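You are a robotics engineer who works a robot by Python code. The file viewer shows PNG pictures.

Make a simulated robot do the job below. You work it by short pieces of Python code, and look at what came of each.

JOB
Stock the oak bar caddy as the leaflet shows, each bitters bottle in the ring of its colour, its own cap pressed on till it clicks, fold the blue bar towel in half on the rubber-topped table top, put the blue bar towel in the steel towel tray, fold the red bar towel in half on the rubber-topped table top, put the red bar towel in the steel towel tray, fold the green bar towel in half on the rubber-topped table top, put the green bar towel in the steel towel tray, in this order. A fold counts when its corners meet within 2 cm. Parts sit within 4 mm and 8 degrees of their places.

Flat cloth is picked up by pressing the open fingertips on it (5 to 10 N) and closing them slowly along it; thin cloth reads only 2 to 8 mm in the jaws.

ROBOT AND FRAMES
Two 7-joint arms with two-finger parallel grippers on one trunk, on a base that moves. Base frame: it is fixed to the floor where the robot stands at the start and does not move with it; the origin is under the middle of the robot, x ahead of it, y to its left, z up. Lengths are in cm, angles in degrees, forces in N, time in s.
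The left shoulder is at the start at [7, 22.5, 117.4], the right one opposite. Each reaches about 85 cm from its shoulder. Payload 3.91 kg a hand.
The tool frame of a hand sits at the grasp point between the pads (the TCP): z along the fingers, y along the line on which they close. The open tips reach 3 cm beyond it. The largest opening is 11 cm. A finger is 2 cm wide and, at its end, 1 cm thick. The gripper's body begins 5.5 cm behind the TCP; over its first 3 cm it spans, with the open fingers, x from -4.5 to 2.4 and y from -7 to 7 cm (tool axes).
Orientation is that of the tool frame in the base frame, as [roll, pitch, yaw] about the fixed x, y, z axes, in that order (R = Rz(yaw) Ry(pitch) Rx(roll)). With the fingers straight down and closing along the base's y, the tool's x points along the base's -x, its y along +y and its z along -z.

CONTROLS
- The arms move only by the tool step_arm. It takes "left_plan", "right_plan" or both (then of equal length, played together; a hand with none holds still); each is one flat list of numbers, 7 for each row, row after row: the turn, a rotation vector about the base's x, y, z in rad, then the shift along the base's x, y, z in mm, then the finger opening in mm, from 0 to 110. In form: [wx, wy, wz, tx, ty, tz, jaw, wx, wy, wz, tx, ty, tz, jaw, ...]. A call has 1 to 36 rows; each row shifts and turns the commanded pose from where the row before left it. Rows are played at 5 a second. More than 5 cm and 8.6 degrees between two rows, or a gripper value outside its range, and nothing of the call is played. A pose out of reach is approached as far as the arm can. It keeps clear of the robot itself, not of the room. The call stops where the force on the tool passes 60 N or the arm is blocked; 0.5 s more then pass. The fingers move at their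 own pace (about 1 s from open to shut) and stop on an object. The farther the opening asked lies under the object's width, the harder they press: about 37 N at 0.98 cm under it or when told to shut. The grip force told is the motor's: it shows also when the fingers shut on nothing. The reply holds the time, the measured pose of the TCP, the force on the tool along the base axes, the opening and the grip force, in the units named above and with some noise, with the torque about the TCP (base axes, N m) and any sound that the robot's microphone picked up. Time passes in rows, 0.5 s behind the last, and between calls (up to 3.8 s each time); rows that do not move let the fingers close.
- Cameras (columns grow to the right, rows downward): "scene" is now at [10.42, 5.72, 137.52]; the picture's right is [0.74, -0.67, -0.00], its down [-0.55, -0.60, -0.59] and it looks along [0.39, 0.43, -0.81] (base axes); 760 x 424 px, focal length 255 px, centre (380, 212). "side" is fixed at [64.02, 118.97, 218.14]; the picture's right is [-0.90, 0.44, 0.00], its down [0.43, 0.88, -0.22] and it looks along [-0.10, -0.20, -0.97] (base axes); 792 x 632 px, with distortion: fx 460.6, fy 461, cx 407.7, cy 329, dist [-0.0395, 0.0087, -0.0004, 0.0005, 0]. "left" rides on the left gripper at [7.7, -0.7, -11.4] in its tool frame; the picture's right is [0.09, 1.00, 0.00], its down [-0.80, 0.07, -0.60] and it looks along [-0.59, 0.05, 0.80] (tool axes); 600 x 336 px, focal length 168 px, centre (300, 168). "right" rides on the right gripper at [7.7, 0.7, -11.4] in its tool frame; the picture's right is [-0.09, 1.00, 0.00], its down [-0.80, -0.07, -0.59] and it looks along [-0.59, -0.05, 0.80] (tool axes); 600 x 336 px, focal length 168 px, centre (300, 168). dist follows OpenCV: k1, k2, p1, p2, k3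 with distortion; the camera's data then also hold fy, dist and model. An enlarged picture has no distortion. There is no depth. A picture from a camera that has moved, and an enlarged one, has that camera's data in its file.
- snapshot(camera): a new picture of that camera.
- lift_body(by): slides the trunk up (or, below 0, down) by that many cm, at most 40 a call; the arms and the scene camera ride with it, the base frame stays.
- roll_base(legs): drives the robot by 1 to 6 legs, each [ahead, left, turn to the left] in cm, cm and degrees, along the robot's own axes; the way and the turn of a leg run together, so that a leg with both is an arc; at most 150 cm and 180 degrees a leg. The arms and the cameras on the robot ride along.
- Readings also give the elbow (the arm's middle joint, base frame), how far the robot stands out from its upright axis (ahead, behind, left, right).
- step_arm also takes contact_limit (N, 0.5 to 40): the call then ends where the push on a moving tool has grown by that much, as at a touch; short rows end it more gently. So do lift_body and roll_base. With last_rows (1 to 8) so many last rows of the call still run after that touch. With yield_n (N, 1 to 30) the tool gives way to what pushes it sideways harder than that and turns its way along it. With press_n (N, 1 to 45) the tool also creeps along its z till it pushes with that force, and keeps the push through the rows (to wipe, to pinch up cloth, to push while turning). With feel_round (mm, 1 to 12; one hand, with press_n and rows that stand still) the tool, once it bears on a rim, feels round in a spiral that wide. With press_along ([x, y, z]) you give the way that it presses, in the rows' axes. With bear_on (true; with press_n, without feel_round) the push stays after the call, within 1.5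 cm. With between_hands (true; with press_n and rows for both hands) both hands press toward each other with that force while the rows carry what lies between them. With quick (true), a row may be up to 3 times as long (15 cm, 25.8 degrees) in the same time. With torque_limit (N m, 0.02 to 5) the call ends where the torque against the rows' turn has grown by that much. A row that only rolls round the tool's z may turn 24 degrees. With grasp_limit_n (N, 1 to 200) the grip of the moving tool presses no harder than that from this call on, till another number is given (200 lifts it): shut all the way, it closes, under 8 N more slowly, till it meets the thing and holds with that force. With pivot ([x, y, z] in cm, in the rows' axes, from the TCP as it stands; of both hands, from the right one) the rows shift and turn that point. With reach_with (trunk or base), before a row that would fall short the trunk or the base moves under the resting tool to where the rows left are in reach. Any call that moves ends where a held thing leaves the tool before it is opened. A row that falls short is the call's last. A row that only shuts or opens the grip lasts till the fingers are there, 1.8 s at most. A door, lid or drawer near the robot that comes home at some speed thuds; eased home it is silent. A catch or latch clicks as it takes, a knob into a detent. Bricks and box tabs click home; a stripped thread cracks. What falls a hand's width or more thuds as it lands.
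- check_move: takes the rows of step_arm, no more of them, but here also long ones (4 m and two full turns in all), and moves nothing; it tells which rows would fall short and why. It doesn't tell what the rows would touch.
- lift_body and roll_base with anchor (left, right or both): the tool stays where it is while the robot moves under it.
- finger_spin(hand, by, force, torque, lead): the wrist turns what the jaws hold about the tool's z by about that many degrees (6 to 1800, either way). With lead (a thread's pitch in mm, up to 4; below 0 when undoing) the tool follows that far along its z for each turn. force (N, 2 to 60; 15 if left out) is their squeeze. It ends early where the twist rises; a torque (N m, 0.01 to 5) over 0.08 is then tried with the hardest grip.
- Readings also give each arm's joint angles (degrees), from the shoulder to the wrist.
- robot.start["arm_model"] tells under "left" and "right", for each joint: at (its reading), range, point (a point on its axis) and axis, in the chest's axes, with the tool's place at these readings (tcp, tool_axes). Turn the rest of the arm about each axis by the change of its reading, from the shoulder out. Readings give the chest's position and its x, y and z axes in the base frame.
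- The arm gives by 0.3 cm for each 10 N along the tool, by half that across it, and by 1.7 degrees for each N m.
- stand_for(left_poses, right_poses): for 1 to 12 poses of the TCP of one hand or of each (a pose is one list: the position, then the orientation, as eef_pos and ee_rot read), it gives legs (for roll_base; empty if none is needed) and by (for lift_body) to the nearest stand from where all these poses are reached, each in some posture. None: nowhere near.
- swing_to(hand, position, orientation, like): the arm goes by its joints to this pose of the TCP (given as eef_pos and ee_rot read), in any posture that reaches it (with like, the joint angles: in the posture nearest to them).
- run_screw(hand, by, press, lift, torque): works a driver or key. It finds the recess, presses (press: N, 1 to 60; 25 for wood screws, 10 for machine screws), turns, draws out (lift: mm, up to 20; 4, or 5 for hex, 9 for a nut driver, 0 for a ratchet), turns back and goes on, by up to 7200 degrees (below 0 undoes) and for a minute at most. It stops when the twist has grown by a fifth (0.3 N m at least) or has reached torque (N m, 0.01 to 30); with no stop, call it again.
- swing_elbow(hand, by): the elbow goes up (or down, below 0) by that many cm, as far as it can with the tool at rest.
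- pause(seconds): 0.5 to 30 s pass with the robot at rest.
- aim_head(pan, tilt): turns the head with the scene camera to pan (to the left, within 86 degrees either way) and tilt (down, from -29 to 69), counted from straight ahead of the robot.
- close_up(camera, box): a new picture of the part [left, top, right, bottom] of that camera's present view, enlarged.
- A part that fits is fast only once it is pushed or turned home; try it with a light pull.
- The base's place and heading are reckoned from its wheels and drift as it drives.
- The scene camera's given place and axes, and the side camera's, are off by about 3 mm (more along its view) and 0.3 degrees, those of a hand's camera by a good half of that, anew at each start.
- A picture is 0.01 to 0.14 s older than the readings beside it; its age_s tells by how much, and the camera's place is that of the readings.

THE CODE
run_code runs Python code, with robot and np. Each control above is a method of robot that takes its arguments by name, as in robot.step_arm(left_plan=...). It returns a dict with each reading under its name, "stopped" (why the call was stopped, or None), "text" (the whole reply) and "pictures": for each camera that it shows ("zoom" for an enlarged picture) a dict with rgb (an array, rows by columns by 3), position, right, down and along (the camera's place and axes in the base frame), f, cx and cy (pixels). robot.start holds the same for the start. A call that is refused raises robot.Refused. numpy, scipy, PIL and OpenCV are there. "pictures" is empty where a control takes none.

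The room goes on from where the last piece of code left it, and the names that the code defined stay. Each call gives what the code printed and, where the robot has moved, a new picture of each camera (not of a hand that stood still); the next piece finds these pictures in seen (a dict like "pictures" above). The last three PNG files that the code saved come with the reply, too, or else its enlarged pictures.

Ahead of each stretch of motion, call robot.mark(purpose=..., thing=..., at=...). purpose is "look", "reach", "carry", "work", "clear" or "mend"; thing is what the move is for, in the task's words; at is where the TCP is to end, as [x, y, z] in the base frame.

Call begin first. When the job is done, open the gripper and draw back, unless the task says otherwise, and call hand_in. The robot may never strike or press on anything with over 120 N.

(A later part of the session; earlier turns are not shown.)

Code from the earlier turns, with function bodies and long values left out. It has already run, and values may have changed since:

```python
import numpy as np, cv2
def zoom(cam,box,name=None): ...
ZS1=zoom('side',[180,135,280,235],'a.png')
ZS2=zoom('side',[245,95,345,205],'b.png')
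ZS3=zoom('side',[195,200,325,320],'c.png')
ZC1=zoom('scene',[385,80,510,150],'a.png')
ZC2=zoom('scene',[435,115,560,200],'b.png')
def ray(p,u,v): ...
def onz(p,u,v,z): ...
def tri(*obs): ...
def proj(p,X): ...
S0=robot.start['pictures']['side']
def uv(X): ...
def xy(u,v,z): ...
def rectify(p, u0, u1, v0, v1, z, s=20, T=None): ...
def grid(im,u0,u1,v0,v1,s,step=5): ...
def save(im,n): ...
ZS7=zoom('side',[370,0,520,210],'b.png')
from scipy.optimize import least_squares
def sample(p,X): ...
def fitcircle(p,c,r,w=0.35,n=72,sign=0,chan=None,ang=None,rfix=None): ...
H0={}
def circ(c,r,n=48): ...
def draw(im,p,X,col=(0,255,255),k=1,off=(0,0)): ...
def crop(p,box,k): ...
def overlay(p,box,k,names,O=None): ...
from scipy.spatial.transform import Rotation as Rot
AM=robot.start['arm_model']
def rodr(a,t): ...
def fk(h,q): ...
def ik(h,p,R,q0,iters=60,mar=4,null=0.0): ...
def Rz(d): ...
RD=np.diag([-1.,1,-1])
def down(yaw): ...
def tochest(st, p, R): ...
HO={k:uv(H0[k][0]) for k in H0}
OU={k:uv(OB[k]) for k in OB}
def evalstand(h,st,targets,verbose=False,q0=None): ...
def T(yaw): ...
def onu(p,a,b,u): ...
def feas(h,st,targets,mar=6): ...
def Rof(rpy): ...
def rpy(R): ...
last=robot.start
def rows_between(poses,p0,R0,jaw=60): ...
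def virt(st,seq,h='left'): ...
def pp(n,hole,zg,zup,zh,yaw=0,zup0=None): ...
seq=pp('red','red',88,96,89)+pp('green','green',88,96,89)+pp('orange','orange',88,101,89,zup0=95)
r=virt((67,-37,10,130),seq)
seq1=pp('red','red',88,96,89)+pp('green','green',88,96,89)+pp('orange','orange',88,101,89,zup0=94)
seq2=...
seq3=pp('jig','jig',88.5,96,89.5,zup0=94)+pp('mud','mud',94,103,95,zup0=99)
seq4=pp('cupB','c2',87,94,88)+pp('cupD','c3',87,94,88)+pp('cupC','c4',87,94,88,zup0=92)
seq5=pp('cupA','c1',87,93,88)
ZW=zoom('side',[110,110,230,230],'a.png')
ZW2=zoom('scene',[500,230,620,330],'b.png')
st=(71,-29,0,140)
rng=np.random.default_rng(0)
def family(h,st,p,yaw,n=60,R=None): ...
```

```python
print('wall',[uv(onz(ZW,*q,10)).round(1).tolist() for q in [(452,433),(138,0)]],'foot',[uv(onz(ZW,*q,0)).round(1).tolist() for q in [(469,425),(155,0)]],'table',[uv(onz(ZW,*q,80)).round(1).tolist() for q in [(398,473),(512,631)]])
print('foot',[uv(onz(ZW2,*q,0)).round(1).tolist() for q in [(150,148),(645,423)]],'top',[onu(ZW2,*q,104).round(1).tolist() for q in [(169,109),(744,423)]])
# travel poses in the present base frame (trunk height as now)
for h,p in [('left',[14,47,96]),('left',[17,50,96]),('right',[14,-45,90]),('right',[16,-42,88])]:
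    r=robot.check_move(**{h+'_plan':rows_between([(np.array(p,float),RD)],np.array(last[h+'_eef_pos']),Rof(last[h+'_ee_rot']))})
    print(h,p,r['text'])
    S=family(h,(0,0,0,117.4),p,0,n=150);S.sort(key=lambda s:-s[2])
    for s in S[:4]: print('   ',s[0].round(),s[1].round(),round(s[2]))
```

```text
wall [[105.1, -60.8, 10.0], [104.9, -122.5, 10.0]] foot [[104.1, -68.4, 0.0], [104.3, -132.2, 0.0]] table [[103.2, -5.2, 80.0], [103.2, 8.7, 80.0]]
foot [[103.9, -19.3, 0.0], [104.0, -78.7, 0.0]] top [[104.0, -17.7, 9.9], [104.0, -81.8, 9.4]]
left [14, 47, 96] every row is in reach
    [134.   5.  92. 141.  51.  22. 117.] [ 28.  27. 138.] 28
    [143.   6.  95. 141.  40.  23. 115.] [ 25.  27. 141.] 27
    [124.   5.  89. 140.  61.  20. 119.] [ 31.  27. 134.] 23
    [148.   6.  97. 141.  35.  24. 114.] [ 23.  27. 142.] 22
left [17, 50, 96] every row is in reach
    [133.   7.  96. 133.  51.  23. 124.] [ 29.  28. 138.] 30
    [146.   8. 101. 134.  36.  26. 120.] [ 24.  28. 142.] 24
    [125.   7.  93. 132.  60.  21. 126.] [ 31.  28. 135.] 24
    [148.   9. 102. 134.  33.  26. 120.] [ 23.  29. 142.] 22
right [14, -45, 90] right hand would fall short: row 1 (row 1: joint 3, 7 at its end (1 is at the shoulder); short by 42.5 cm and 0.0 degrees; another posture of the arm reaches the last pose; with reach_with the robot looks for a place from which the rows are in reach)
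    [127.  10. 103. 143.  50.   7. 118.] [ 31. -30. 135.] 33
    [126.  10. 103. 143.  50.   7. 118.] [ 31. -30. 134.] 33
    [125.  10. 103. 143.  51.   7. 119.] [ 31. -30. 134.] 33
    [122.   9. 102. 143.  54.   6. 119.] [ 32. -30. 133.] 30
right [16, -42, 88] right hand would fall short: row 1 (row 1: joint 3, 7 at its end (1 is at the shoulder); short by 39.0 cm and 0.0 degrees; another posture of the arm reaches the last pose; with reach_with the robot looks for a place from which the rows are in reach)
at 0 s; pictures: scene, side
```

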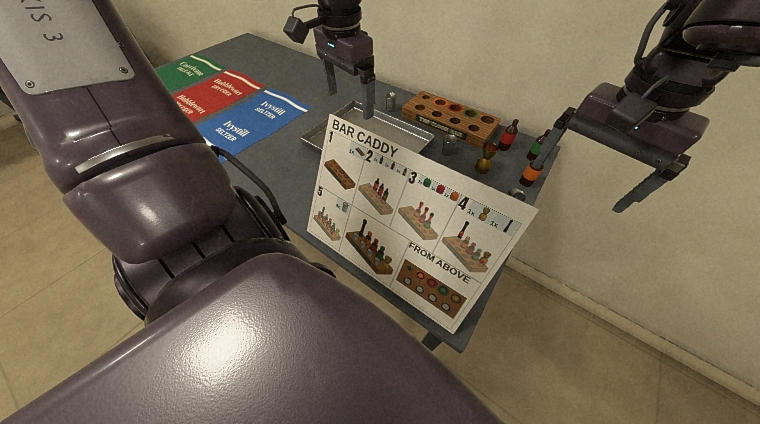

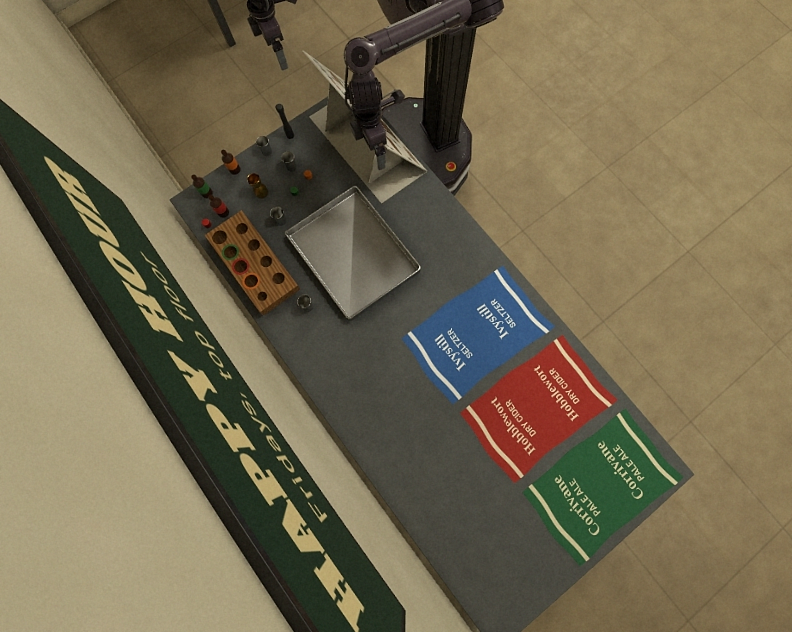

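```python
def iknear(h,pc,Rc,q0): 
    q,e,P=ik(h,np.array(pc,float),Rc,q0,iters=100,mar=5);return q,e,P
for pc in ([17,48,-24],[17,50,-26],[18,50,-22]):
  for q0 in ([20,100,-60,130,-60,-10,100],[25,110,-90,130,-30,-10,100],[30,120,-70,130,-45,-10,100]):
    q,e,P=iknear('left',pc,RD,q0);print('L',pc,q.round(),round(e,2),P[3].round())
for pc in ([15,-47,-33],[16,-44,-33]):
    q,e,P=iknear('right',pc,RD,[25,85,-90,125,-25,30,-100]);print('R',pc,q.round(),round(e,2),P[3].round())
qa=np.array(AM['right']['at'])
for t in np.linspace(0,1,7):
    x,R,P,A=fk('right',qa+(q-qa)*t);print(x.round(),P[3].round(),rpy(R).round())
```

```text
L [17, 48, -24] [ 44. 140. -68. 135. -58.  15.  97.] 0.01 [-8. 43. 16.]
L [17, 48, -24] [ 57. 136. -72. 134. -69.  12.  95.] 0.01 [-10.  44.  12.]
L [17, 48, -24] [ 50. 138. -70. 135. -63.  14.  96.] 0.0 [-9. 44. 14.]
L [17, 50, -26] [ 43. 137. -72. 131. -55.  13.  94.] 0.01 [-7. 44. 16.]
L [17, 50, -26] [ 32. 140. -69. 132. -45.  16.  96.] 0.0 [-4. 43. 19.]
L [17, 50, -26] [ 34. 139. -70. 131. -48.  15.  96.] 0.0 [-5. 43. 18.]
L [18, 50, -22] [ 45. 139. -65. 131. -63.  19.  94.] 0.0 [-8. 43. 16.]
L [18, 50, -22] [ 44. 139. -64. 131. -62.  19.  95.] 0.0 [-8. 43. 16.]
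L [18, 50, -22] [ 49. 137. -66. 131. -67.  18.  94.] 0.0 [-9. 44. 14.]
R [15, -47, -33] [ -61.  131.    8.  139.  -73.  -46. -165.] 18.43 [ 25. -45.   8.]
R [16, -44, -33] [  76.   64. -142.  139.  -79.  -67. -159.] 17.63 [ 20. -49.  -5.]
[50.  5. -6.] [ 23. -15.  24.] [ 180.    0. -180.]
[ 53.  -3. -17.] [ 29. -22.  20.] [177.   3. 166.]
[ 51. -12. -28.] [ 32. -28.  15.] [-180.    6.  156.]
[ 44. -21. -37.] [ 33. -35.   9.] [-173.   10.  150.]
[ 34. -28. -42.] [ 31. -41.   2.] [-167.   14.  150.]
[ 24. -33. -44.] [ 26. -45.  -2.] [-162.   17.  155.]
[ 15. -35. -42.] [ 20. -49.  -5.] [-160.   19.  161.]
at 0 s; pictures: none, as the robot has not moved
```

```python
for pc in ([15,-47,-33],[16,-44,-33]):
  for q0 in ([25,85,-90,125,-25,-30,10],[25,85,-90,125,-25,30,10],[70,60,-100,125,-60,-30,10]):
    q,e,P=iknear('right',pc,down(90),q0);print('R',pc,q.round(),round(e,2),P[3].round())
qR,e,P=iknear('right',[15,-47,-33],down(90),[40,90,-90,125,-40,-25,10]);print(qR.round(),e)
for t in np.linspace(0,1,7):
    x,R,P,A=fk('right',qa+(qR-qa)*t);print(x.round(),P[3].round(),rpy(R).round())
qL,e,P=iknear('left',[17,50,-26],RD,[25,110,-90,130,-30,-10,100]);qa=np.array(AM['left']['at'])
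for t in np.linspace(0,1,5):
    x,R,P,A=fk('left',qa+(qL-qa)*t);print(x.round(),P[3].round(),rpy(R).round())
```

```text
R [15, -47, -33] [ 31. 132. -81. 135. -38.   1.   7.] 0.0 [ -3. -46.  16.]
R [15, -47, -33] [ 43. 131. -86. 134. -47.  -1.   4.] 0.0 [ -6. -47.  13.]
R [15, -47, -33] [ 35. 131. -82. 134. -41.   1.   6.] 0.0 [ -4. -47.  15.]
R [16, -44, -33] [ 73. 129. -99. 137. -67.  -9.   6.] 0.0 [-10. -47.   5.]
R [16, -44, -33] [ 58. 128. -91. 138. -58.  -6.   8.] 0.0 [ -8. -48.   9.]
R [16, -44, -33] [ 72. 129. -98. 137. -66.  -8.   6.] 0.0 [-10. -47.   5.]
[ 42. 131. -86. 134. -46.  -0.   5.] 0.013489117350013676
[50.  5. -6.] [ 23. -15.  24.] [ 180.    0. -180.]
[ 49.   1. -14.] [ 30. -27.  18.] [171. -21. 144.]
[ 48.  -4. -21.] [ 30. -39.   9.] [-170.  -39.   94.]
[ 44. -12. -28.] [ 24. -48.   1.] [-140.  -28.   37.]
[ 38. -23. -34.] [ 12. -52.  -2.] [-137.   -2.   -5.]
[ 28. -35. -37.] [  1. -52.   3.] [-158.   14.  -49.]
[ 15. -47. -33.] [ -6. -47.  13.] [-180.    0.  -90.]
[39. 46. -7.] [ 9. 43. 22.] [ 180.    0. -180.]
[ 34.  51. -11.] [ 6. 43. 22.] [176.  -1. 179.]
[ 28.  53. -16.] [ 2. 43. 21.] [174.  -2. 179.]
[ 22.  53. -21.] [-1. 43. 20.] [176.  -2. 179.]
[ 17.  50. -26.] [-4. 43. 19.] [ 180.   -0. -180.]
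at 0 s; pictures: none, as the robot has not moved
```

```python
from scipy.spatial.transform import Slerp
WT={'th':11.7,'t':np.zeros(3)}      # table frame -> reckoned base frame
def W(p): return Rz(WT['th'])@np.array(p,float)+WT['t']
def Wi(p): return Rz(-WT['th'])@(np.array(p,float)-WT['t'])
def WR(R): return Rz(WT['th'])@R
JAW={'left':110.,'right':110.}
def pos(h): return np.array(last[h+'_eef_pos'],float)
def ori(h): return Rof(last[h+'_ee_rot'])
def upd(r,show=('left',)):
    global last
    last={**last,**r}
    s='t=%.1f stopped=%s'%(last['time'],r.get('stopped'))
    for h in show:
        s+='\n %s uvz %s rpy %s F %s grip %.2f/%.0fN q %s'%(h,Wi(pos(h)),rpy(Rz(-WT['th'])@ori(h)@RD.T).round(1),(Rz(-WT['th'])@np.array(last[h+'_wrist_force'])).round(1),last[h+'_grip_width'],last[h+'_grasp_force'],np.round(last[h+'_joint angles']).astype(int))
    known=('time','left_','right_','trunk','robot x','stands','chest','head pan')
    for l in r['text'].split('\n'):
        if not l.startswith(known): s+='\n > '+l
    print(s);return r
def path(h,wps,speed=20,rad=4,acc=40,n=None,p0=None,R0=None,j0=None,endslow=None):
    """wps: list of (pos, R or None, jaw or None) in the reckoned frame -> list of (p,R,jaw) at 5 Hz"""
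    P=[pos(h) if p0 is None else np.array(p0)];Rs=[ori(h) if R0 is None else R0];J=[JAW[h] if j0 is None else j0]
    for w in wps:
        P.append(np.array(w[0],float));Rs.append(w[1] if len(w)>1 and w[1] is not None else Rs[-1]);J.append(w[2] if len(w)>2 and w[2] is not None else J[-1])
    P=np.array(P);L=np.linalg.norm(np.diff(P,axis=0),axis=1)+1e-6
    pts=[P[0]];par=[0.]
    for i in range(1,len(P)-1):
        d=min(rad if np.isscalar(rad) else rad[i-1],L[i-1]*(0.5 if i>1 else 0.8),L[i]*(0.5 if i<len(P)-2 else 0.8))
        a=P[i]+(P[i-1]-P[i])*d/L[i-1];b=P[i]+(P[i+1]-P[i])*d/L[i]
        for t in np.linspace(0,1,9):
            pts.append((1-t)**2*a+2*t*(1-t)*P[i]+t*t*b);par.append((1-t)**2*(i-d/L[i-1])+2*t*(1-t)*i+t*t*(i+d/L[i]))
    pts.append(P[-1]);par.append(len(P)-1.)
    pts=np.array(pts);par=np.array(par)
    sl=Slerp(np.arange(len(P)),Rot.from_matrix(np.array(Rs)))
    RR=sl(np.clip(par,0,len(P)-1));ang=np.degrees((RR[1:]*RR[:-1].inv()).magnitude())
    s=np.r_[0,np.cumsum(np.maximum(np.linalg.norm(np.diff(pts,axis=0),axis=1),ang*speed/38)+1e-6)];S=s[-1]
    ss=np.linspace(0,S,400);v=np.minimum(speed,np.minimum(np.sqrt(2*acc*ss),np.sqrt(2*(endslow or acc)*(S-ss))))
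    tt=np.r_[0,np.cumsum(np.diff(ss)/np.maximum((v[1:]+v[:-1])/2,1e-3))]
    n=n or max(1,int(np.ceil(tt[-1]/0.2)))
    sk=np.interp(np.linspace(0,tt[-1],n+1)[1:],tt,ss);pk=np.interp(sk,s,par)
    return [(np.array([np.interp(x,s,pts[:,i]) for i in range(3)]),sl(min(k,len(P)-1)).as_matrix(),float(np.interp(k,np.arange(len(P)),J))) for x,k in zip(sk,pk)]
def torows(h,tr):
    p0,R0=pos(h),ori(h);rows=[]
    for p,R,j in tr:
        rows+=list(Rot.from_matrix(R@R0.T).as_rotvec())+list((p-p0)*10)+[j];p0,R0=p,R
    return [float(x) for x in rows]
def play(h,tr,check=True,**kw):
    rows=torows(h,tr)
    if check:
        c=robot.check_move(**{h+'_plan':rows})
        if 'every row is in reach' not in c['text']: print('NOT PLAYED:',c['text']);raise RuntimeError('reach')
    r=robot.step_arm(**{h+'_plan':rows},**kw);JAW[h]=tr[-1][2]
    return upd(r,(h,))
def mark(purpose,thing,at): robot.mark(purpose=purpose,thing=thing,at=[round(float(x),1) for x in at])
mark('reach','red bitters bottle',pos('left')+[0,0,22.6])
upd(robot.lift_body(by=22.6),('left','right'))
cp=np.array(last['chest position']);print(cp)
mark('clear','right hand, tucked clear of the wall',cp+[15,-47,-33])
upd(robot.swing_to(hand='right',position=[float(x) for x in cp+[15,-47,-33]],orientation=[float(x) for x in rpy(down(90))],like=[float(x) for x in qR]),('right',))
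mark('reach','red bitters bottle',cp+[16.5,49,-26])
play('left',path('left',[(cp+[16.5,49,-26],RD,62)]))
print(last['stands out'],last['left_elbow'],last['right_elbow'],last['chest position'],last['robot x, y, heading'])
```

```text
t=3.3 stopped=None
 left uvz [ 48.41  37.96 132.6 ] rpy [ -0.2   0.1 -11.7] F [-0.8  1.1  0.1] grip 11.00/0N q [ -1 136  -2 102 -74  44 107]
 right uvz [ 51.14  -4.84 133.1 ] rpy [ -0.1   0.1 -11.7] F [-0.5 -0.2 -1. ] grip 11.00/0N q [ 148  -12 -140   78  -30   66 -168]
[  0.52   0.34 139.98]
t=9.3 stopped=None
 right uvz [  5.75 -48.83 106.95] rpy [ 0.1  0.1 78.2] F [-0.4  0.8 -0.6] grip 11.00/0N q [ 41 131 -85 134 -44   0   5]
t=11.5 stopped=None
 left uvz [ 26.57  44.88 113.99] rpy [ -0.2  -0.1 -11.7] F [-1.2  1.8 -1.7] grip 6.29/0N q [ 38 140 -71 133 -51  14  95]
 > left joints allow a turn about the tool's z of: [270.0, -80.0]
[26.0, 26.0, 55.0, 57.0] [-6.0, 43.4, 157.3] [-4.6, -46.5, 153.8] [0.08, -0.0, 139.94] [0.01, 0.28, 0.2]
at 12 s; pictures: scene, right, left, side
```

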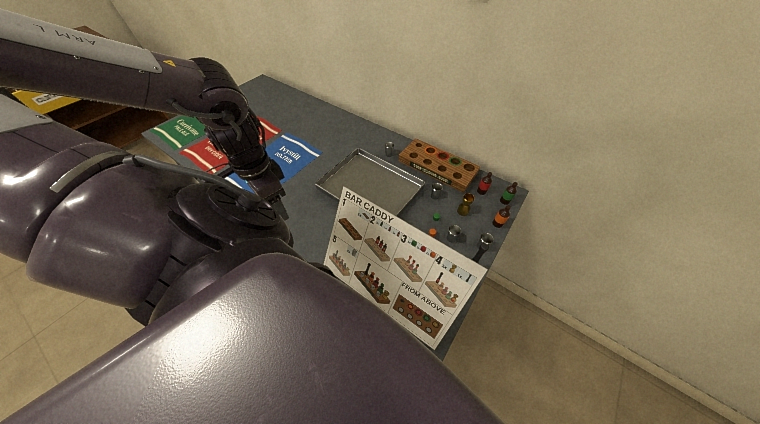

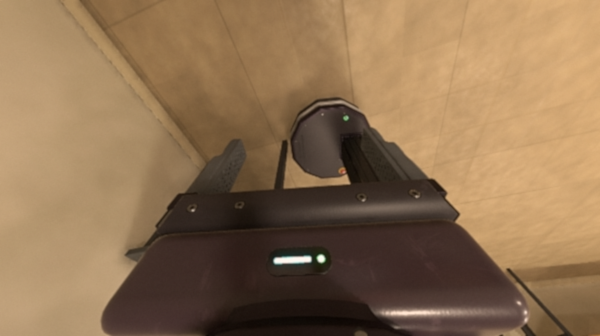

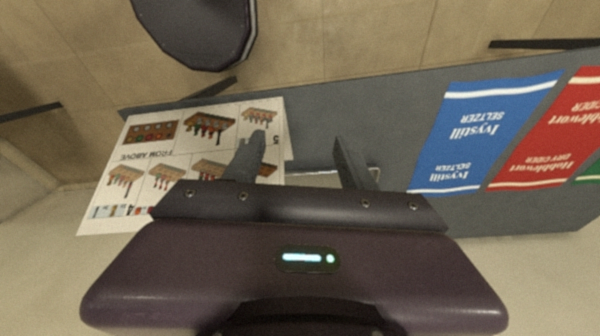

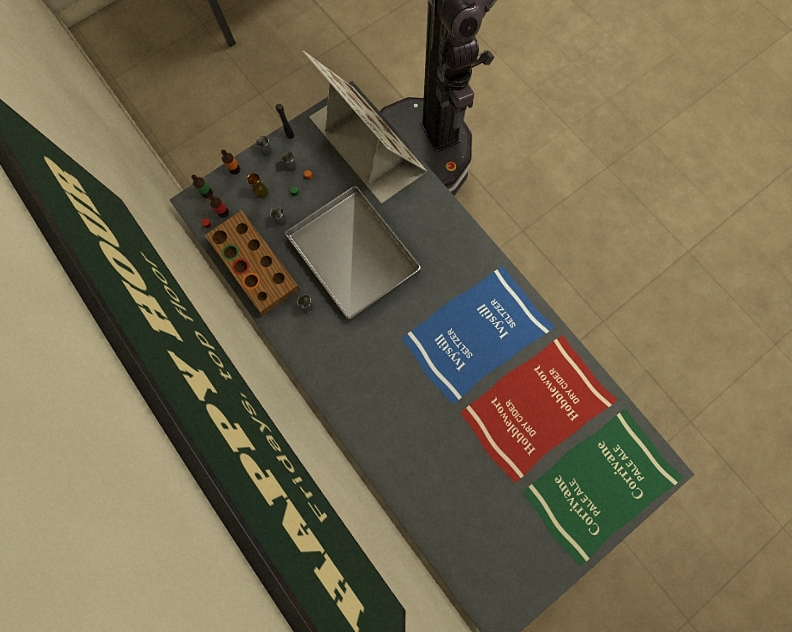

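```python
ZR2=zoom('right',[180,80,400,200],'a.png')
ZL2=zoom('left',[100,0,320,125],'b.png')
ZC4=zoom('scene',[415,165,535,255],'c.png')
ZC5=zoom('scene',[375,125,495,195])
ZC6=zoom('scene',[305,140,435,215])
ZS8=zoom('side',[275,175,430,330])
print(uv(onz(seen['right'],285,141,0)),uv(onz(seen['left'],235,79,0)),uv(onz(seen['left'],490,44,0)))
print(uv(tri((seen['right'],285,141),(seen['left'],235,79))[0]))
```

```text
[32.04 -1.36  0.  ] [32.55 -0.02  0.  ] [ 31.94 158.25   0.  ]
[32.59 -0.6  -1.67]
at 12 s; pictures: a.png, b.png, c.png
```

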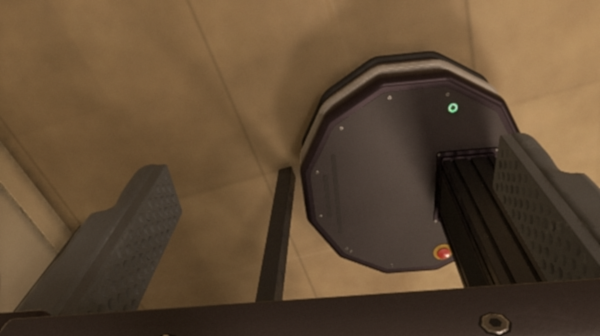

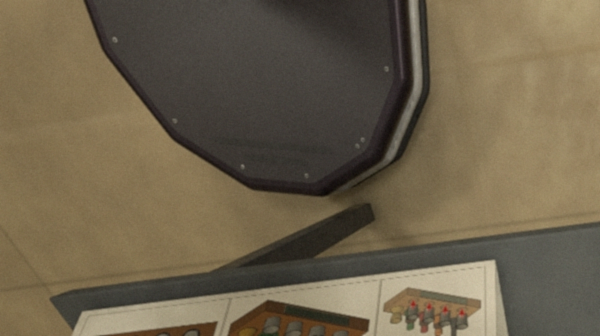

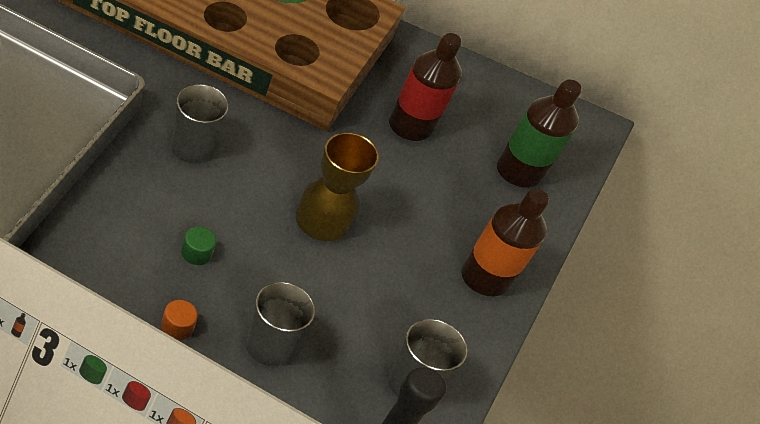

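```python
def basepose():
    x,y,hd=last['robot x, y, heading'];p=Wi([x,y,0]);return p[0],p[1],hd-WT['th']
def legs_for(wps):
    u,v,ph=basepose();L=[]
    for (u2,v2,ph2) in wps:
        d=ph2-ph;D=Rz(-(ph+d/2))@np.array([u2-u,v2-v,0])
        if abs(d)>1e-3: D=D*np.radians(d/2)/np.sin(np.radians(d/2))
        L.append([round(float(D[0]),2),round(float(D[1]),2),round(float(d),2)]);u,v,ph=u2,v2,ph2
    return L
L=legs_for([(0,-26,0),(24,-42,0),(71,-29,0)]);print(L)
mark('reach','red bitters bottle',W([87.5,20,114]))
upd(robot.roll_base(legs=L))
print(basepose(),last['stands out'])
```

```text
[[2.57, -26.19, 11.5], [24.0, -16.0, 0.0], [47.0, 13.0, 0.0]]
t=18.4 stopped=None
 left uvz [ 88.38  20.   114.  ] rpy [0.1 0.1 0.1] F [ 0.1  0.2 -1.4] grip 6.29/0N q [ 38 140 -71 134 -51  14  96]
(np.float64(71.22701625082402), np.float64(-29.108731611062197), 0.20000000000000107) [26.0, 26.0, 55.0, 57.0]
at 18 s; pictures: scene, right, left, side
```

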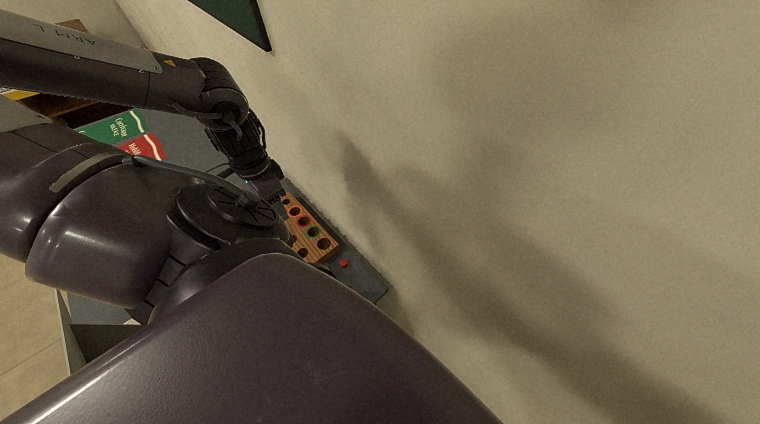

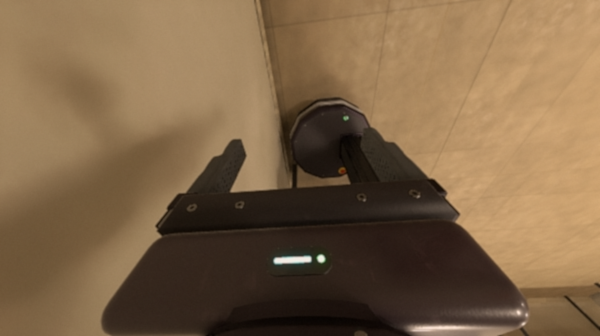

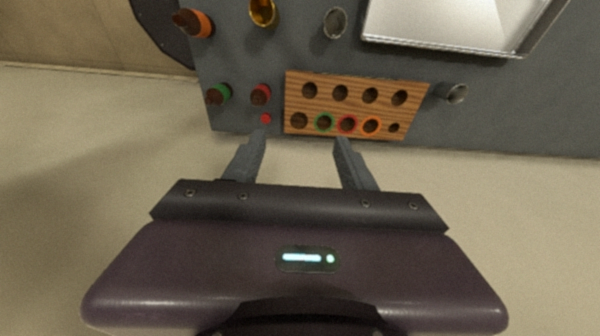

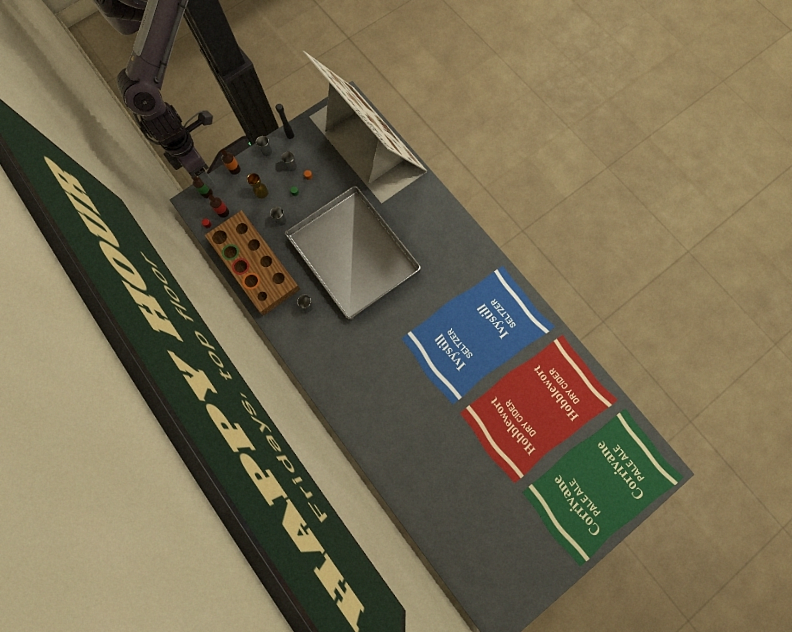

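```python
A1=zoom('left',[275,55,440,150],'a.png')
A2=zoom('left',[165,0,355,130],'b.png')
A3=zoom('left',[210,110,400,215],'c.png')
A4=zoom('scene',[270,185,370,285])
A5=zoom('left',[400,50,500,120])
POSE1=(pos('left'),ori('left'))
for k in HO: print(k,proj(A1,W(HO[k])))
```

```text
mud [407.21 268.21]
orange [325.92 260.99]
red [246.09 253.87]
green [164.98 246.67]
jig [ 77.04 238.84]
c1 [425.7  165.87]
c2 [323.93 155.84]
c3 [220.1  145.54]
c4 [114.18 135.1 ]
at 18 s; pictures: a.png, b.png, c.png
```

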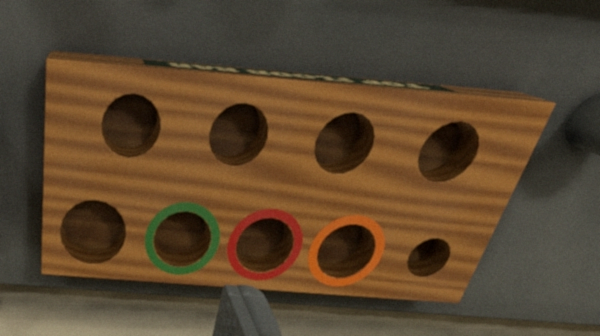

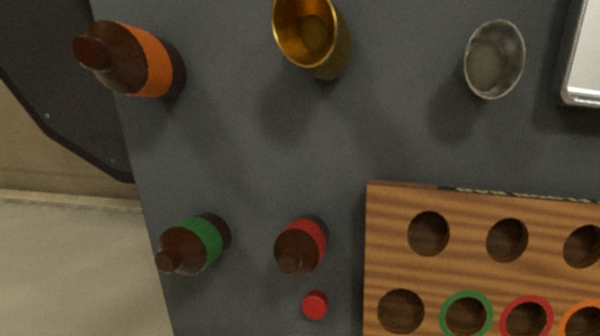

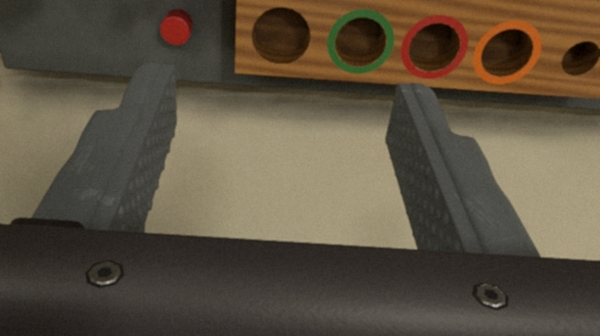

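```python
# landmarks in the table frame: name -> [u,v,z,r]
LM={k:np.array([*HO[k][:2],84.15,H0[k][1]]) for k in HO}
for k in ('cupA','cupB','cupC','cupD'): LM['o'+k]=np.array([*OU[k][:2],85.7,2.08])
LM['ojig']=np.array([*OU['jig'][:2],88.7,1.97])
CE={c:np.zeros(6) for c in ('side','scene','left','right')}    # camera errors in camera axes: shift cm, turn deg
ST={0:np.zeros(3),1:np.array([0,0,0.])}      # stand corrections: du,dv,dtheta(deg) about the point PIV
PIV=np.array([85,20,0.]);ZO=np.zeros(1)
def camT(p,cam,st,CEx=None,STx=None):
    """picture with its camera's place in the table frame"""
    ce=(CEx or CE)[cam];s=(STx or ST)[st] if cam!='side' else np.zeros(3)
    M=np.array([p['right'],p['down'],p['along']],float).T;o=np.array(p['position'],float)+M@ce[:3]
    M=M@Rot.from_rotvec(np.radians(ce[3:])).as_matrix()
    R0=Rz(-11.7);o=R0@o;M=R0@M
    Rs=Rz(s[2]);o=Rs@(o-PIV)+PIV+[s[0],s[1],0];M=Rs@M
    q=dict(p);q.update(position=o,right=M[:,0],down=M[:,1],along=M[:,2]);return q
def setW(st):
    s=ST[st];WT['th']=11.7-s[2];WT['t']=Rz(11.7)@PIV-Rz(11.7-s[2])@(PIV+[s[0],s[1],0])
OBS=[]
def addobs(p,cam,st,names,w=0.35,verbose=True,ang=None):
    q=camT(p,cam,st);Hh,Ww=p['rgb'].shape[:2];out=[]
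    for k in names:
        c,r=LM[k][:3],LM[k][3];px=proj(q,circ(c,r+0.2))
        if px[:,0].min()<2 or px[:,1].min()<2 or px[:,0].max()>Ww-3 or px[:,1].max()>Hh-3: continue
        if k[0]=='o' and k!='orange': c2,r2,e=fitcircle(q,c,r,w=w,sign=-1 if cam=='side' else 0)
        elif k in ('orange','red','green'): c2,r2,e=fitcircle(q,c,r,w=w,sign=1)
        else: c2,r2,e=fitcircle(q,c,r,w=w,sign=1)
        out.append('%s %.2f %.2f r%.2f e%.3f'%(k,c2[0]-c[0],c2[1]-c[1],r2-r,e))
        if e<0.035: OBS.append(dict(k=k,cam=cam,st=st,p={a:b for a,b in p.items() if a!='rgb'},px=proj(q,c2),pr=proj(q,circ(c2,r2,9)[:8])))
    if verbose: print(cam,' | '.join(out))
holes=list(HO)
q=camT(A1,'left',1);d=onz(q,93,231,84.15)-LM['jig'][:3];d2=onz(q,448,151,84.15)-LM['c1'][:3];print(d,d2)
ST[1][:2]=-(d+d2)[:2]/2
addobs(ZS3,'side',0,holes+['ocupA','ocupB']);addobs(ZS1,'side',0,['ojig','ocupC']);addobs(ZS2,'side',0,['ocupD'])
addobs(A1,'left',1,holes,w=0.5)
def bundle(show=True):
    ks=list(LM);cs=list(CE);ss=[s for s in ST if s!=0]
    def unpack(x):
        L={k:x[4*i:4*i+4] for i,k in enumerate(ks)};n=4*len(ks)
        C={c:x[n+6*i:n+6*i+6] for i,c in enumerate(cs)};n+=6*len(cs)
        S={s:x[n+3*i:n+3*i+3] for i,s in enumerate(ss)};S[0]=np.zeros(3);return L,C,S
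    def res(x,det=False):
        L,C,S=unpack(x);r=[];D=[]
        cache={}
        for o in OBS:
            key=(o['cam'],o['st'],tuple(o['p']['position']),o['p']['f'],o['p']['cx'])
            if key not in cache: cache[key]=camT(o['p'],o['cam'],o['st'],C,S)
            q=cache[key];l=L[o['k']]
            px=np.r_[[o['px']],o['pr']] if o.get('pr') is not None else np.array([o['px']])
            d=((px[:,:1]-q['cx'])/q['f'])*q['right']+((px[:,1:]-q['cy'])/q['f'])*q['down']+q['along']
            X=q['position']+d*((l[2]-q['position'][2])/d[:,2:])
            sg=o.get('sg',0.04)
            e=X[0,:2]-l[:2];r+=list(e/sg)
            if len(X)>1: r.append((np.linalg.norm(X[1:,:2]-X[0,:2],axis=1).mean()-l[3])/0.04)
            D.append((o['cam'],o['k'],e.round(2)))
        for c in cs:
            sc=1 if c in('side','scene') else 0.55
            r+=list(C[c]/(sc*np.array([0.3,0.3,0.45,0.3,0.3,0.3])))
        zs=np.array([L[k][2] for k in holes]);zs[1:4]-=0.02;r+=list((zs-zs.mean())/0.02)
        zs=np.array([L['ocup'+k][2] for k in 'ABCD']);r+=list((zs-zs.mean())/0.02)
        for k in ks: r+=list((L[k]-LM0[k])/np.array([3,3,1,0.3]))
        for s in ss: r+=list(S[s]/np.array([10,10,5]))
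        return D if det else np.array(r)
    LM0={k:LM[k].copy() for k in ks}
    x=np.r_[np.concatenate([LM[k] for k in ks]),np.concatenate([CE[c] for c in cs]),np.concatenate([ST[s] for s in ss])]
    o=least_squares(res,x,loss='soft_l1',max_nfev=25)
    L,C,S=unpack(o.x)
    for k in ks: LM[k]=L[k].copy()
    for c in cs: CE[c]=C[c].copy()
    for s in ss: ST[s]=S[s].copy()
    if show:
        print('rms',np.sqrt(np.mean(o.fun**2)).round(2),'bad',[d for d in res(o.x,True) if np.abs(d[2]).max()>0.1])
        print('CE',{c:CE[c].round(2).tolist() for c in cs},'ST',{s:ST[s].round(2).tolist() for s in ss})
        print({k:LM[k].round(2).tolist() for k in ks})
addobs(ZC1,'scene',0,holes,w=0.7)
bundle()
```

```text
[-0.68  1.1   0.  ] [-1.04  1.07  0.  ]
side mud -0.00 0.00 r-0.00 e0.008 | orange -0.00 -0.00 r0.00 e0.009 | red 0.00 0.00 r-0.00 e0.009 | green -0.00 -0.00 r-0.00 e0.009 | jig -0.00 0.00 r0.00 e0.009 | c1 -0.00 -0.00 r-0.00 e0.009 | c2 -0.00 -0.00 r-0.00 e0.008 | c3 0.00 -0.00 r0.00 e0.009 | c4 -0.00 0.00 r-0.00 e0.008 | ocupA -0.00 0.00 r0.00 e0.008 | ocupB -0.01 -0.01 r-0.00 e0.010
side ojig -0.01 -0.00 r0.00 e0.011 | ocupC 0.00 -0.00 r0.01 e0.016
side ocupD 0.00 0.00 r-0.00 e0.010
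left mud -0.09 0.11 r-0.02 e0.013 | orange 0.01 0.10 r-0.02 e0.013 | red 0.10 0.06 r-0.02 e0.012 | green 0.20 0.03 r-0.02 e0.014 | jig 0.30 -0.01 r-0.01 e0.012 | c1 -0.11 0.01 r-0.01 e0.013 | c2 -0.00 -0.03 r-0.02 e0.012 | c3 0.12 -0.06 r-0.01 e0.010 | c4 0.22 -0.10 r-0.01 e0.012
scene mud 0.30 -0.06 r0.01 e0.016 | orange 0.38 -0.08 r0.02 e0.021 | red 0.35 -0.16 r-0.00 e0.018 | green 0.38 -0.22 r0.00 e0.019 | jig 0.38 -0.31 r0.03 e0.012 | c1 0.21 -0.05 r0.02 e0.015 | c2 0.24 -0.11 r0.02 e0.003 | c3 0.27 -0.18 r0.02 e0.015 | c4 0.28 -0.26 r0.02 e0.001
rms 0.16 bad []
CE {'side': [0.08, -0.02, -0.17, 0.08, -0.02, 0.1], 'scene': [0.06, 0.01, 0.38, 0.01, -0.08, 0.11], 'left': [-0.0, -0.0, 0.02, -0.0, -0.0, -0.0], 'right': [-0.0, 0.0, 0.0, -0.0, -0.0, 0.0]} ST {1: [0.38, -1.19, -0.97]}
{'mud': [96.59, 43.65, 84.21, 1.49], 'orange': [96.58, 37.46, 84.24, 2.04], 'red': [96.56, 31.46, 84.23, 2.02], 'green': [96.55, 25.46, 84.23, 2.02], 'jig': [96.54, 19.04, 84.21, 2.34], 'c1': [89.39, 41.98, 84.21, 1.89], 'c2': [89.37, 34.98, 84.22, 1.89], 'c3': [89.36, 27.98, 84.21, 1.89], 'c4': [89.35, 20.97, 84.21, 1.89], 'ocupA': [87.38, 53.44, 85.72, 2.08], 'ocupB': [77.61, 24.15, 85.72, 2.08], 'ocupC': [67.04, -0.26, 85.72, 2.09], 'ocupD': [63.68, 9.84, 85.72, 2.08], 'ojig': [77.11, 11.67, 88.73, 1.98]}
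at 18 s; pictures: none, as the robot has not moved
```

```python
from scipy import ndimage as ndi
def colour(im,c):
    f=cv2.GaussianBlur(im.astype(np.float32),(0,0),1.0)+1;R,G,B=f[...,0],f[...,1],f[...,2]
    if c=='red': return (R-np.maximum(G,B)*1.6)
    if c=='green': return (G-np.maximum(R,B)*1.05)
    if c=='orange': return (R-B*2.2)
def sdfmask(q,c,X):
    s=colour(q['rgb'],c);px=np.atleast_2d(proj(q,X)).round().astype(int);Hh,Ww=s.shape
    px=px[(px[:,0]>=0)&(px[:,0]<Ww)&(px[:,1]>=0)&(px[:,1]<Hh)]
    v=s[px[:,1],px[:,0]];th=0.4*np.median(v);m=s>max(th,2)
    lab,n=ndi.label(m);ids=lab[px[:,1],px[:,0]];ids=ids[ids>0];m=ndi.binary_fill_holes(lab==np.bincount(ids).argmax())
    return np.where(m,0.5-ndi.distance_transform_edt(m),ndi.distance_transform_edt(~m)-0.5)
def outline(q,u,v,z0,z1,r,solid):
    d=q['position'][:2]-[u,v];D=np.linalg.norm(d);a0=np.arctan2(d[1],d[0]);ha=np.arccos(min(r/D,0.99))
    af=a0+np.linspace(-ha,ha,16);ab=a0+np.linspace(ha,2*np.pi-ha,16)
    c=lambda a,z:np.stack([u+r*np.cos(a),v+r*np.sin(a),z+0*a],1)
    zs=np.linspace(z0,z1,8)
    return np.r_[c(af,z0),c(ab if solid else af,z1),c(a0-ha+0*zs,zs),c(a0+ha+0*zs,zs)]
def fitcyl(views,c,x0,solid,fix=(),show=None):
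    Sd=[]
    for q in views:
        d=q['position'][:2]-x0[:2];d/=np.linalg.norm(d)
        X=np.array([[*(x0[:2]+(0 if solid else x0[4])*d),z] for z in np.linspace(x0[2],x0[3],9)[2:-1]])
        Sd.append(sdfmask(q,c,X))
    def res(x):
        r=[]
        for q,s in zip(views,Sd):
            X=outline(q,*x,solid);px=proj(q,X);sc=((X-q['position'])@q['along'])/q['f']
            r+=list(ndi.map_coordinates(s,[px[:,1],px[:,0]],order=1,mode='nearest')*sc)
        for i in fix: r.append((x[i]-x0[i])*30)
        return np.array(r)
    o=least_squares(res,x0,loss='soft_l1',f_scale=0.04,diff_step=None,x_scale=1)
    return o.x,np.median(np.abs(o.fun))
def refresh():
    global qS1,qS2,qC2,qC4,qA2
    qS1,qS2=camT(ZS1,'side',0),camT(ZS2,'side',0);qC2,qC4=camT(ZC2,'scene',0),camT(ZC4,'scene',0);qA2=camT(A2,'left',1)
addobs(ZC4,'scene',0,['c3','c4','ocupB','ocupC','ocupD','ojig'],w=0.3);addobs(ZC5,'scene',0,holes+['ocupA'],w=0.3);addobs(A2,'left',1,['ocupB'],w=0.3);addobs(A5,'left',1,['ocupA'],w=0.3)
addobs(A4,'scene',1,['mud','orange','red','green','jig'],w=0.5)
bundle();refresh()
PT={}
sh=np.array([-0.24,-0.3])
for k in ('red','green','orange'):
    x0=np.r_[OU[k][:2]+sh,82.9,86.9,1.85]
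    x,e=fitcyl([qS1,qC4,qA2],k,x0,False);print(k,x,round(e,3));PT[k]=x[:2]
    for q in (qS1,qC4,qA2): print('    ',fitcyl([q],k,x,False,fix=(2,3,4))[0][:2]-x[:2])
for k,c,vs in (('capR','red',[qS1,qA2,camT(A4,'scene',1)]),('capG','green',[qS2,qC4]),('capO','orange',[qS2,qC4])):
    x0=np.r_[OU[k][:2]+sh,80.1,82.3,1.2]
    x,e=fitcyl(vs,c,x0,True);print(k,x,round(e,3));PT[k]=x[:2]
print('mud',tri((qS2,305,69),(qC4,423,386)),onz(qS2,371,236,80.05))
print('red top',tri((qS1,279,392),(qC4,450,41),(qA2,289,265)),'green top',tri((qS1,169,264),(qC4,570,88),(qA2,164,262)))
print('table',tri((qS1,17,406),(qC4,633,123)),tri((camT(ZS3,'side',0),611,473),(camT(ZC1,'scene',0),103,220)))
```

```text
scene c4 -0.06 -0.06 r0.01 e0.013 | ocupB 0.06 0.10 r-0.04 e0.030 | ocupC 0.03 0.04 r-0.05 e0.029 | ocupD -0.01 0.05 r-0.02 e0.041 | ojig -0.03 0.02 r-0.10 e0.014
scene mud -0.06 -0.06 r0.01 e0.012 | orange -0.07 -0.06 r-0.00 e0.013 | red -0.08 -0.08 r0.00 e0.016 | green -0.08 -0.08 r0.00 e0.015 | jig -0.07 -0.07 r0.00 e0.014 | c1 -0.07 -0.06 r0.00 e0.010 | c2 -0.07 -0.06 r0.01 e0.013 | c3 -0.07 -0.06 r0.01 e0.009 | c4 -0.08 -0.06 r0.01 e0.012 | ocupA 0.10 0.09 r-0.05 e0.027
left ocupB -0.02 0.04 r0.01 e0.043
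left ocupA 0.01 0.21 r-0.06 e0.015
scene mud -0.06 -0.32 r-0.00 e0.014 | orange -0.13 -0.33 r0.01 e0.015 | red -0.17 -0.33 r0.01 e0.013 | green -0.22 -0.33 r0.02 e0.015 | jig -0.27 -0.30 r0.01 e0.012
rms 0.27 bad []
CE {'side': [0.1, 0.09, -0.24, 0.07, 0.04, 0.02], 'scene': [0.21, -0.11, 0.65, 0.07, -0.24, 0.01], 'left': [-0.06, -0.08, -0.03, 0.03, -0.11, 0.17], 'right': [-0.0, -0.0, -0.0, -0.0, -0.0, -0.0]} ST {1: [0.54, -0.82, -0.69]}
{'mud': [96.6, 43.94, 84.26, 1.49], 'orange': [96.58, 37.76, 84.28, 2.04], 'red': [96.56, 31.76, 84.27, 2.02], 'green': [96.56, 25.76, 84.27, 2.03], 'jig': [96.55, 19.36, 84.26, 2.34], 'c1': [89.39, 42.26, 84.26, 1.89], 'c2': [89.39, 35.27, 84.26, 1.89], 'c3': [89.38, 28.27, 84.26, 1.89], 'c4': [89.37, 21.28, 84.26, 1.89], 'ocupA': [87.37, 53.77, 85.92, 2.04], 'ocupB': [77.65, 24.52, 85.92, 2.06], 'ocupC': [67.13, 0.13, 85.92, 2.06], 'ocupD': [63.75, 10.22, 85.92, 2.08], 'ojig': [77.16, 12.01, 88.83, 1.92]}
red [91.05 10.23 82.91 86.62  1.81] 0.053
     [0.03 0.02]
     [ 0.02 -0.01]
     [-0.05  0.01]
green [91.63  0.8  83.05 86.59  1.85] 0.043
     [0.02 0.02]
     [ 0.06 -0.01]
     [-0.03  0.01]
orange [79.53 -0.88 82.88 86.66  1.83] 0.044
     [ 0.01 -0.02]
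     [ 0. -0.]
     [-0.01  0.02]
capR [97.56 10.54 80.83 82.02  1.18] 0.03
capG [68.28 18.84 80.17 82.08  1.19] 0.023
capO [61.31 16.71 80.38 82.04  1.17] 0.04
mud (array([57.29, -0.07, 94.66]), [0.11, 0.11]) [57.3  -0.24 80.05]
red top (array([91.1 , 10.28, 90.43]), [0.06, 0.05, 0.08]) green top (array([91.65,  0.77, 90.39]), [0.05, 0.02, 0.07])
table (array([102.95,  -5.43,  79.84]), [0.02, 0.02]) (array([86.15, 47.74, 80.2 ]), [0.02, 0.02])
at 18 s; pictures: none, as the robot has not moved
```

```python
setW(1)
def camTool(p,cam,P,R):
    ce=CE[cam];M=np.array([p['right'],p['down'],p['along']],float).T;o=np.array(p['position'],float)+M@ce[:3]
    M=M@Rot.from_rotvec(np.radians(ce[3:])).as_matrix();M=R.T@M;q=dict(p);q.update(position=R.T@(o-P),right=M[:,0],down=M[:,1],along=M[:,2]);return q
def onax(q,a,b,ax,val):
    o,d=ray(q,a,b);return o+d*(val-o[ax])/d[ax]
F1=zoom('left',[215,120,285,190]);F2=zoom('left',[320,125,390,195])
qF1,qF2=camTool(F1,'left',*POSE1),camTool(F2,'left',*POSE1);print(qF1['position'])
ims=[]
for F,q,sg in ((F1,qF1,-1),(F2,qF2,1)):
    im=np.clip(crop(F,[120,0,480,336],2).astype(float)*1.6,0,255).astype(np.uint8);w=last['left_grip_width']/2
    for y in (w,w+1):
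        draw(im,q,np.array([[1,sg*y,-4],[1,sg*y,3],[-1,sg*y,3],[-1,sg*y,-4]]),k=2,off=(120,0))
    draw(im,q,np.array([[1,sg*w,0],[1,sg*(w+2),0]]),k=2,off=(120,0),col=(255,255,0))
    ims.append(im)
save(np.hstack(ims),'a.png')
print([onax(camTool(A3,'left',*POSE1),a,b,0,1).round(2).tolist() for a,b in [(94,111),(119,108),(35,217),(473,138),(450,132),(538,256)]])
```

```text
[  7.77  -0.76 -11.35]
[[1.0, -4.98, 0.46], [1.0, -4.42, 0.7], [1.0, -4.89, -3.68], [1.0, 4.76, 0.55], [1.0, 4.21, 0.77], [1.0, 4.77, -3.85]]
at 18 s; pictures: a.png
```

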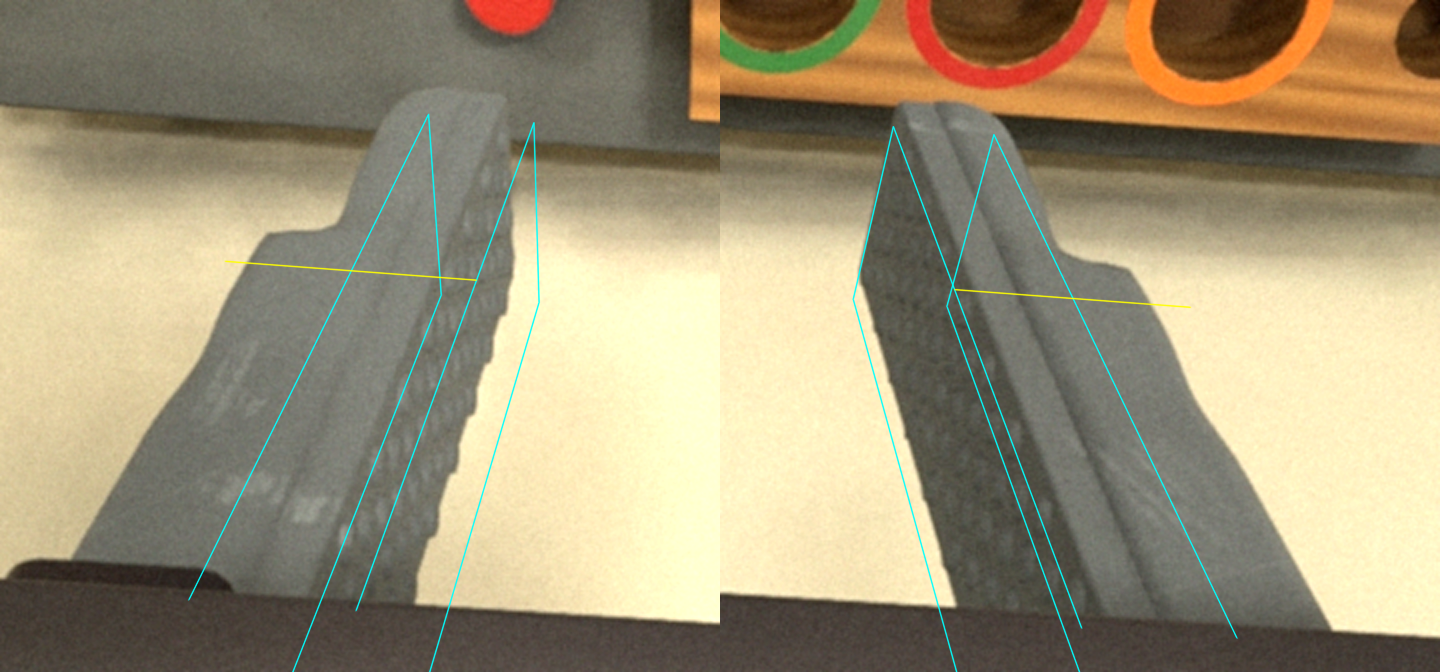

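```python
FP=[((253.5,116.5),(325,134)),((288.5,113),(289,125))]
def fingerres(ce):
    old=CE['left'];CE['left']=ce
    a,b=camTool(F1,'left',*POSE1),camTool(F2,'left',*POSE1);CE['left']=old;r=[]
    for l,m in FP:
        X,Y=onax(a,*l,0,1),onax(b,*m,0,1);r+=[(X[1]+Y[1])/0.06,(X[2]-Y[2])/0.15]
    t=[onax(a,372,48,2,3),onax(a,376.5,137,2,3),onax(b,210,51,2,3),onax(b,190,140,2,3)]
    r+=[np.mean([x[0] for x in t])/0.08,np.mean([x[1] for x in t])/0.04]
    return r
print(np.round(fingerres(CE['left']),1),np.round(fingerres(np.zeros(6)),1))
import inspect
def bundle(show=True):
    ks=list(LM);cs=list(CE);ss=[s for s in ST if s!=0]
    def unpack(x):
        L={k:x[4*i:4*i+4] for i,k in enumerate(ks)};n=4*len(ks)
        C={c:x[n+6*i:n+6*i+6] for i,c in enumerate(cs)};n+=6*len(cs)
        S={s:x[n+3*i:n+3*i+3] for i,s in enumerate(ss)};S[0]=np.zeros(3);n+=3*len(ss)
        return L,C,S,x[n:].reshape(-1,6)
    views=sorted({(o['cam'],o['st'],tuple(o['p']['position'])) for o in OBS if o['cam']!='side'})
    def res(x,det=False):
        L,C,S,Vw=unpack(x);r=[];D=[];cache={}
        for o in OBS:
            vk=(o['cam'],o['st'],tuple(o['p']['position']));key=vk+(o['p']['f'],o['p']['cx'])
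            if key not in cache:
                C2=C if o['cam']=='side' else {o['cam']:C[o['cam']]+Vw[views.index(vk)]}
                cache[key]=camT(o['p'],o['cam'],o['st'],C2,S)
            q=cache[key];l=L[o['k']]
            px=np.r_[[o['px']],o['pr']] if o.get('pr') is not None else np.array([o['px']])
            d=((px[:,:1]-q['cx'])/q['f'])*q['right']+((px[:,1:]-q['cy'])/q['f'])*q['down']+q['along']
            X=q['position']+d*((l[2]-q['position'][2])/d[:,2:])
            rim=o['k'] not in holes
            sg=o.get('sg',0.15 if (rim and o['cam']!='side') else 0.03)
            e=X[0,:2]-l[:2];r+=list(e/sg)
            if len(X)>1: r.append((np.linalg.norm(X[1:,:2]-X[0,:2],axis=1).mean()-l[3])/(sg+0.02))
            D.append((o['cam'],o['k'],e.round(2)))
        for c in cs:
            sc=1 if c in('side','scene') else 0.55
            r+=list(C[c]/(sc*np.array([0.3,0.3,0.45,0.3,0.3,0.3])))
        r+=list((Vw/np.array([0.05,0.05,0.05,0.06,0.06,0.06])).ravel())
        r+=fingerres(C['left'])
        zs=np.array([L[k][2] for k in holes]);zs[1:4]-=0.02;r+=list((zs-zs.mean())/0.02)
        zs=np.array([L['ocup'+k][2] for k in 'ABCD']);r+=list((zs-zs.mean())/0.02)
        for k in ks: r+=list((L[k]-LM0[k])/np.array([3,3,1,0.3]))
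        for s in ss: r+=list(S[s]/np.array([10,10,5]))
        return D if det else np.array(r)
    LM0={k:LM[k].copy() for k in ks}
    x=np.r_[np.concatenate([LM[k] for k in ks]),np.concatenate([CE[c] for c in cs]),np.concatenate([ST[s] for s in ss]),np.zeros(6*len(views))]
    o=least_squares(res,x,max_nfev=6)
    L,C,S,Vw=unpack(o.x)
    for k in ks: LM[k]=L[k].copy()
    for c in cs: CE[c]=C[c].copy()
    for s in ss: ST[s]=S[s].copy()
    if show:
        print('rms',np.sqrt(np.mean(o.fun**2)).round(2),'bad',[d for d in res(o.x,True) if np.abs(d[2]).max()>0.1 and d[1] in holes],'fing',np.round(fingerres(CE['left']),1))
        print('CE',{c:CE[c].round(2).tolist() for c in cs},'ST',{s:ST[s].round(2).tolist() for s in ss})
        print({k:LM[k].round(2).tolist() for k in ks})
        print('views',[(v[0],Vw[i].round(2).tolist()) for i,v in enumerate(views) if v[0]=='left'])
bundle();refresh();setW(1)
for k in ('red','green','orange'):
    x,e=fitcyl([qS1,qC4,qA2],k,np.r_[PT[k],82.9,86.65,1.84],False,fix=(2,3,4));print(k,x,round(e,3));PT[k]=x[:2]
RT=lambda yaw=0: WR(down(yaw))
mark('reach','red bitters bottle',W([*PT['red'],88]))
play('left',path('left',[(W([*PT['red'],103]),RT(),58),(W([*PT['red'],96]),RT(),58)],rad=6))
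```

```text
[-2.3 -0.5 -3.2 -0.6  3.2 -2.8] [ 0.7 -0.9 -0.3 -0.9  2.  -0.5]
rms 0.22 bad [] fing [ 0.4 -0.4 -0.5 -0.5  0.5 -0.1]
CE {'side': [0.12, 0.05, -0.29, 0.02, -0.01, 0.04], 'scene': [0.15, -0.24, 0.71, 0.11, -0.18, -0.01], 'left': [0.02, 0.1, 0.02, -0.0, -0.09, 0.2], 'right': [0.0, -0.0, -0.0, 0.0, -0.0, -0.0]} ST {1: [0.49, -0.88, -0.64]}
{'mud': [96.71, 43.97, 84.37, 1.49], 'orange': [96.7, 37.79, 84.4, 2.04], 'red': [96.68, 31.79, 84.39, 2.02], 'green': [96.68, 25.8, 84.39, 2.03], 'jig': [96.67, 19.41, 84.38, 2.34], 'c1': [89.51, 42.29, 84.37, 1.89], 'c2': [89.5, 35.3, 84.37, 1.89], 'c3': [89.5, 28.31, 84.37, 1.89], 'c4': [89.49, 21.32, 84.37, 1.89], 'ocupA': [87.49, 53.79, 86.02, 2.07], 'ocupB': [77.77, 24.56, 86.02, 2.07], 'ocupC': [67.26, 0.21, 86.02, 2.08], 'ocupD': [63.89, 10.28, 86.02, 2.08], 'ojig': [77.28, 12.06, 88.93, 1.96]}
views [('left', [-0.01, -0.01, -0.0, 0.01, -0.01, 0.02])]
red [91.22 10.25 82.9  86.65  1.84] 0.062
green [91.8   0.82 82.9  86.65  1.84] 0.063
orange [79.69 -0.84 82.9  86.65  1.84] 0.057
t=21.0 stopped=None
 left uvz [91.09 10.23 96.03] rpy [-0.   0.1  0.1] F [-0.2  2.6 -0.5] grip 5.70/0N q [ 29 104 -84 127 -37 -18 105]
 > left joints allow a turn about the tool's z of: [280.0, -70.0]
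at 21 s; pictures: scene, left, side
```

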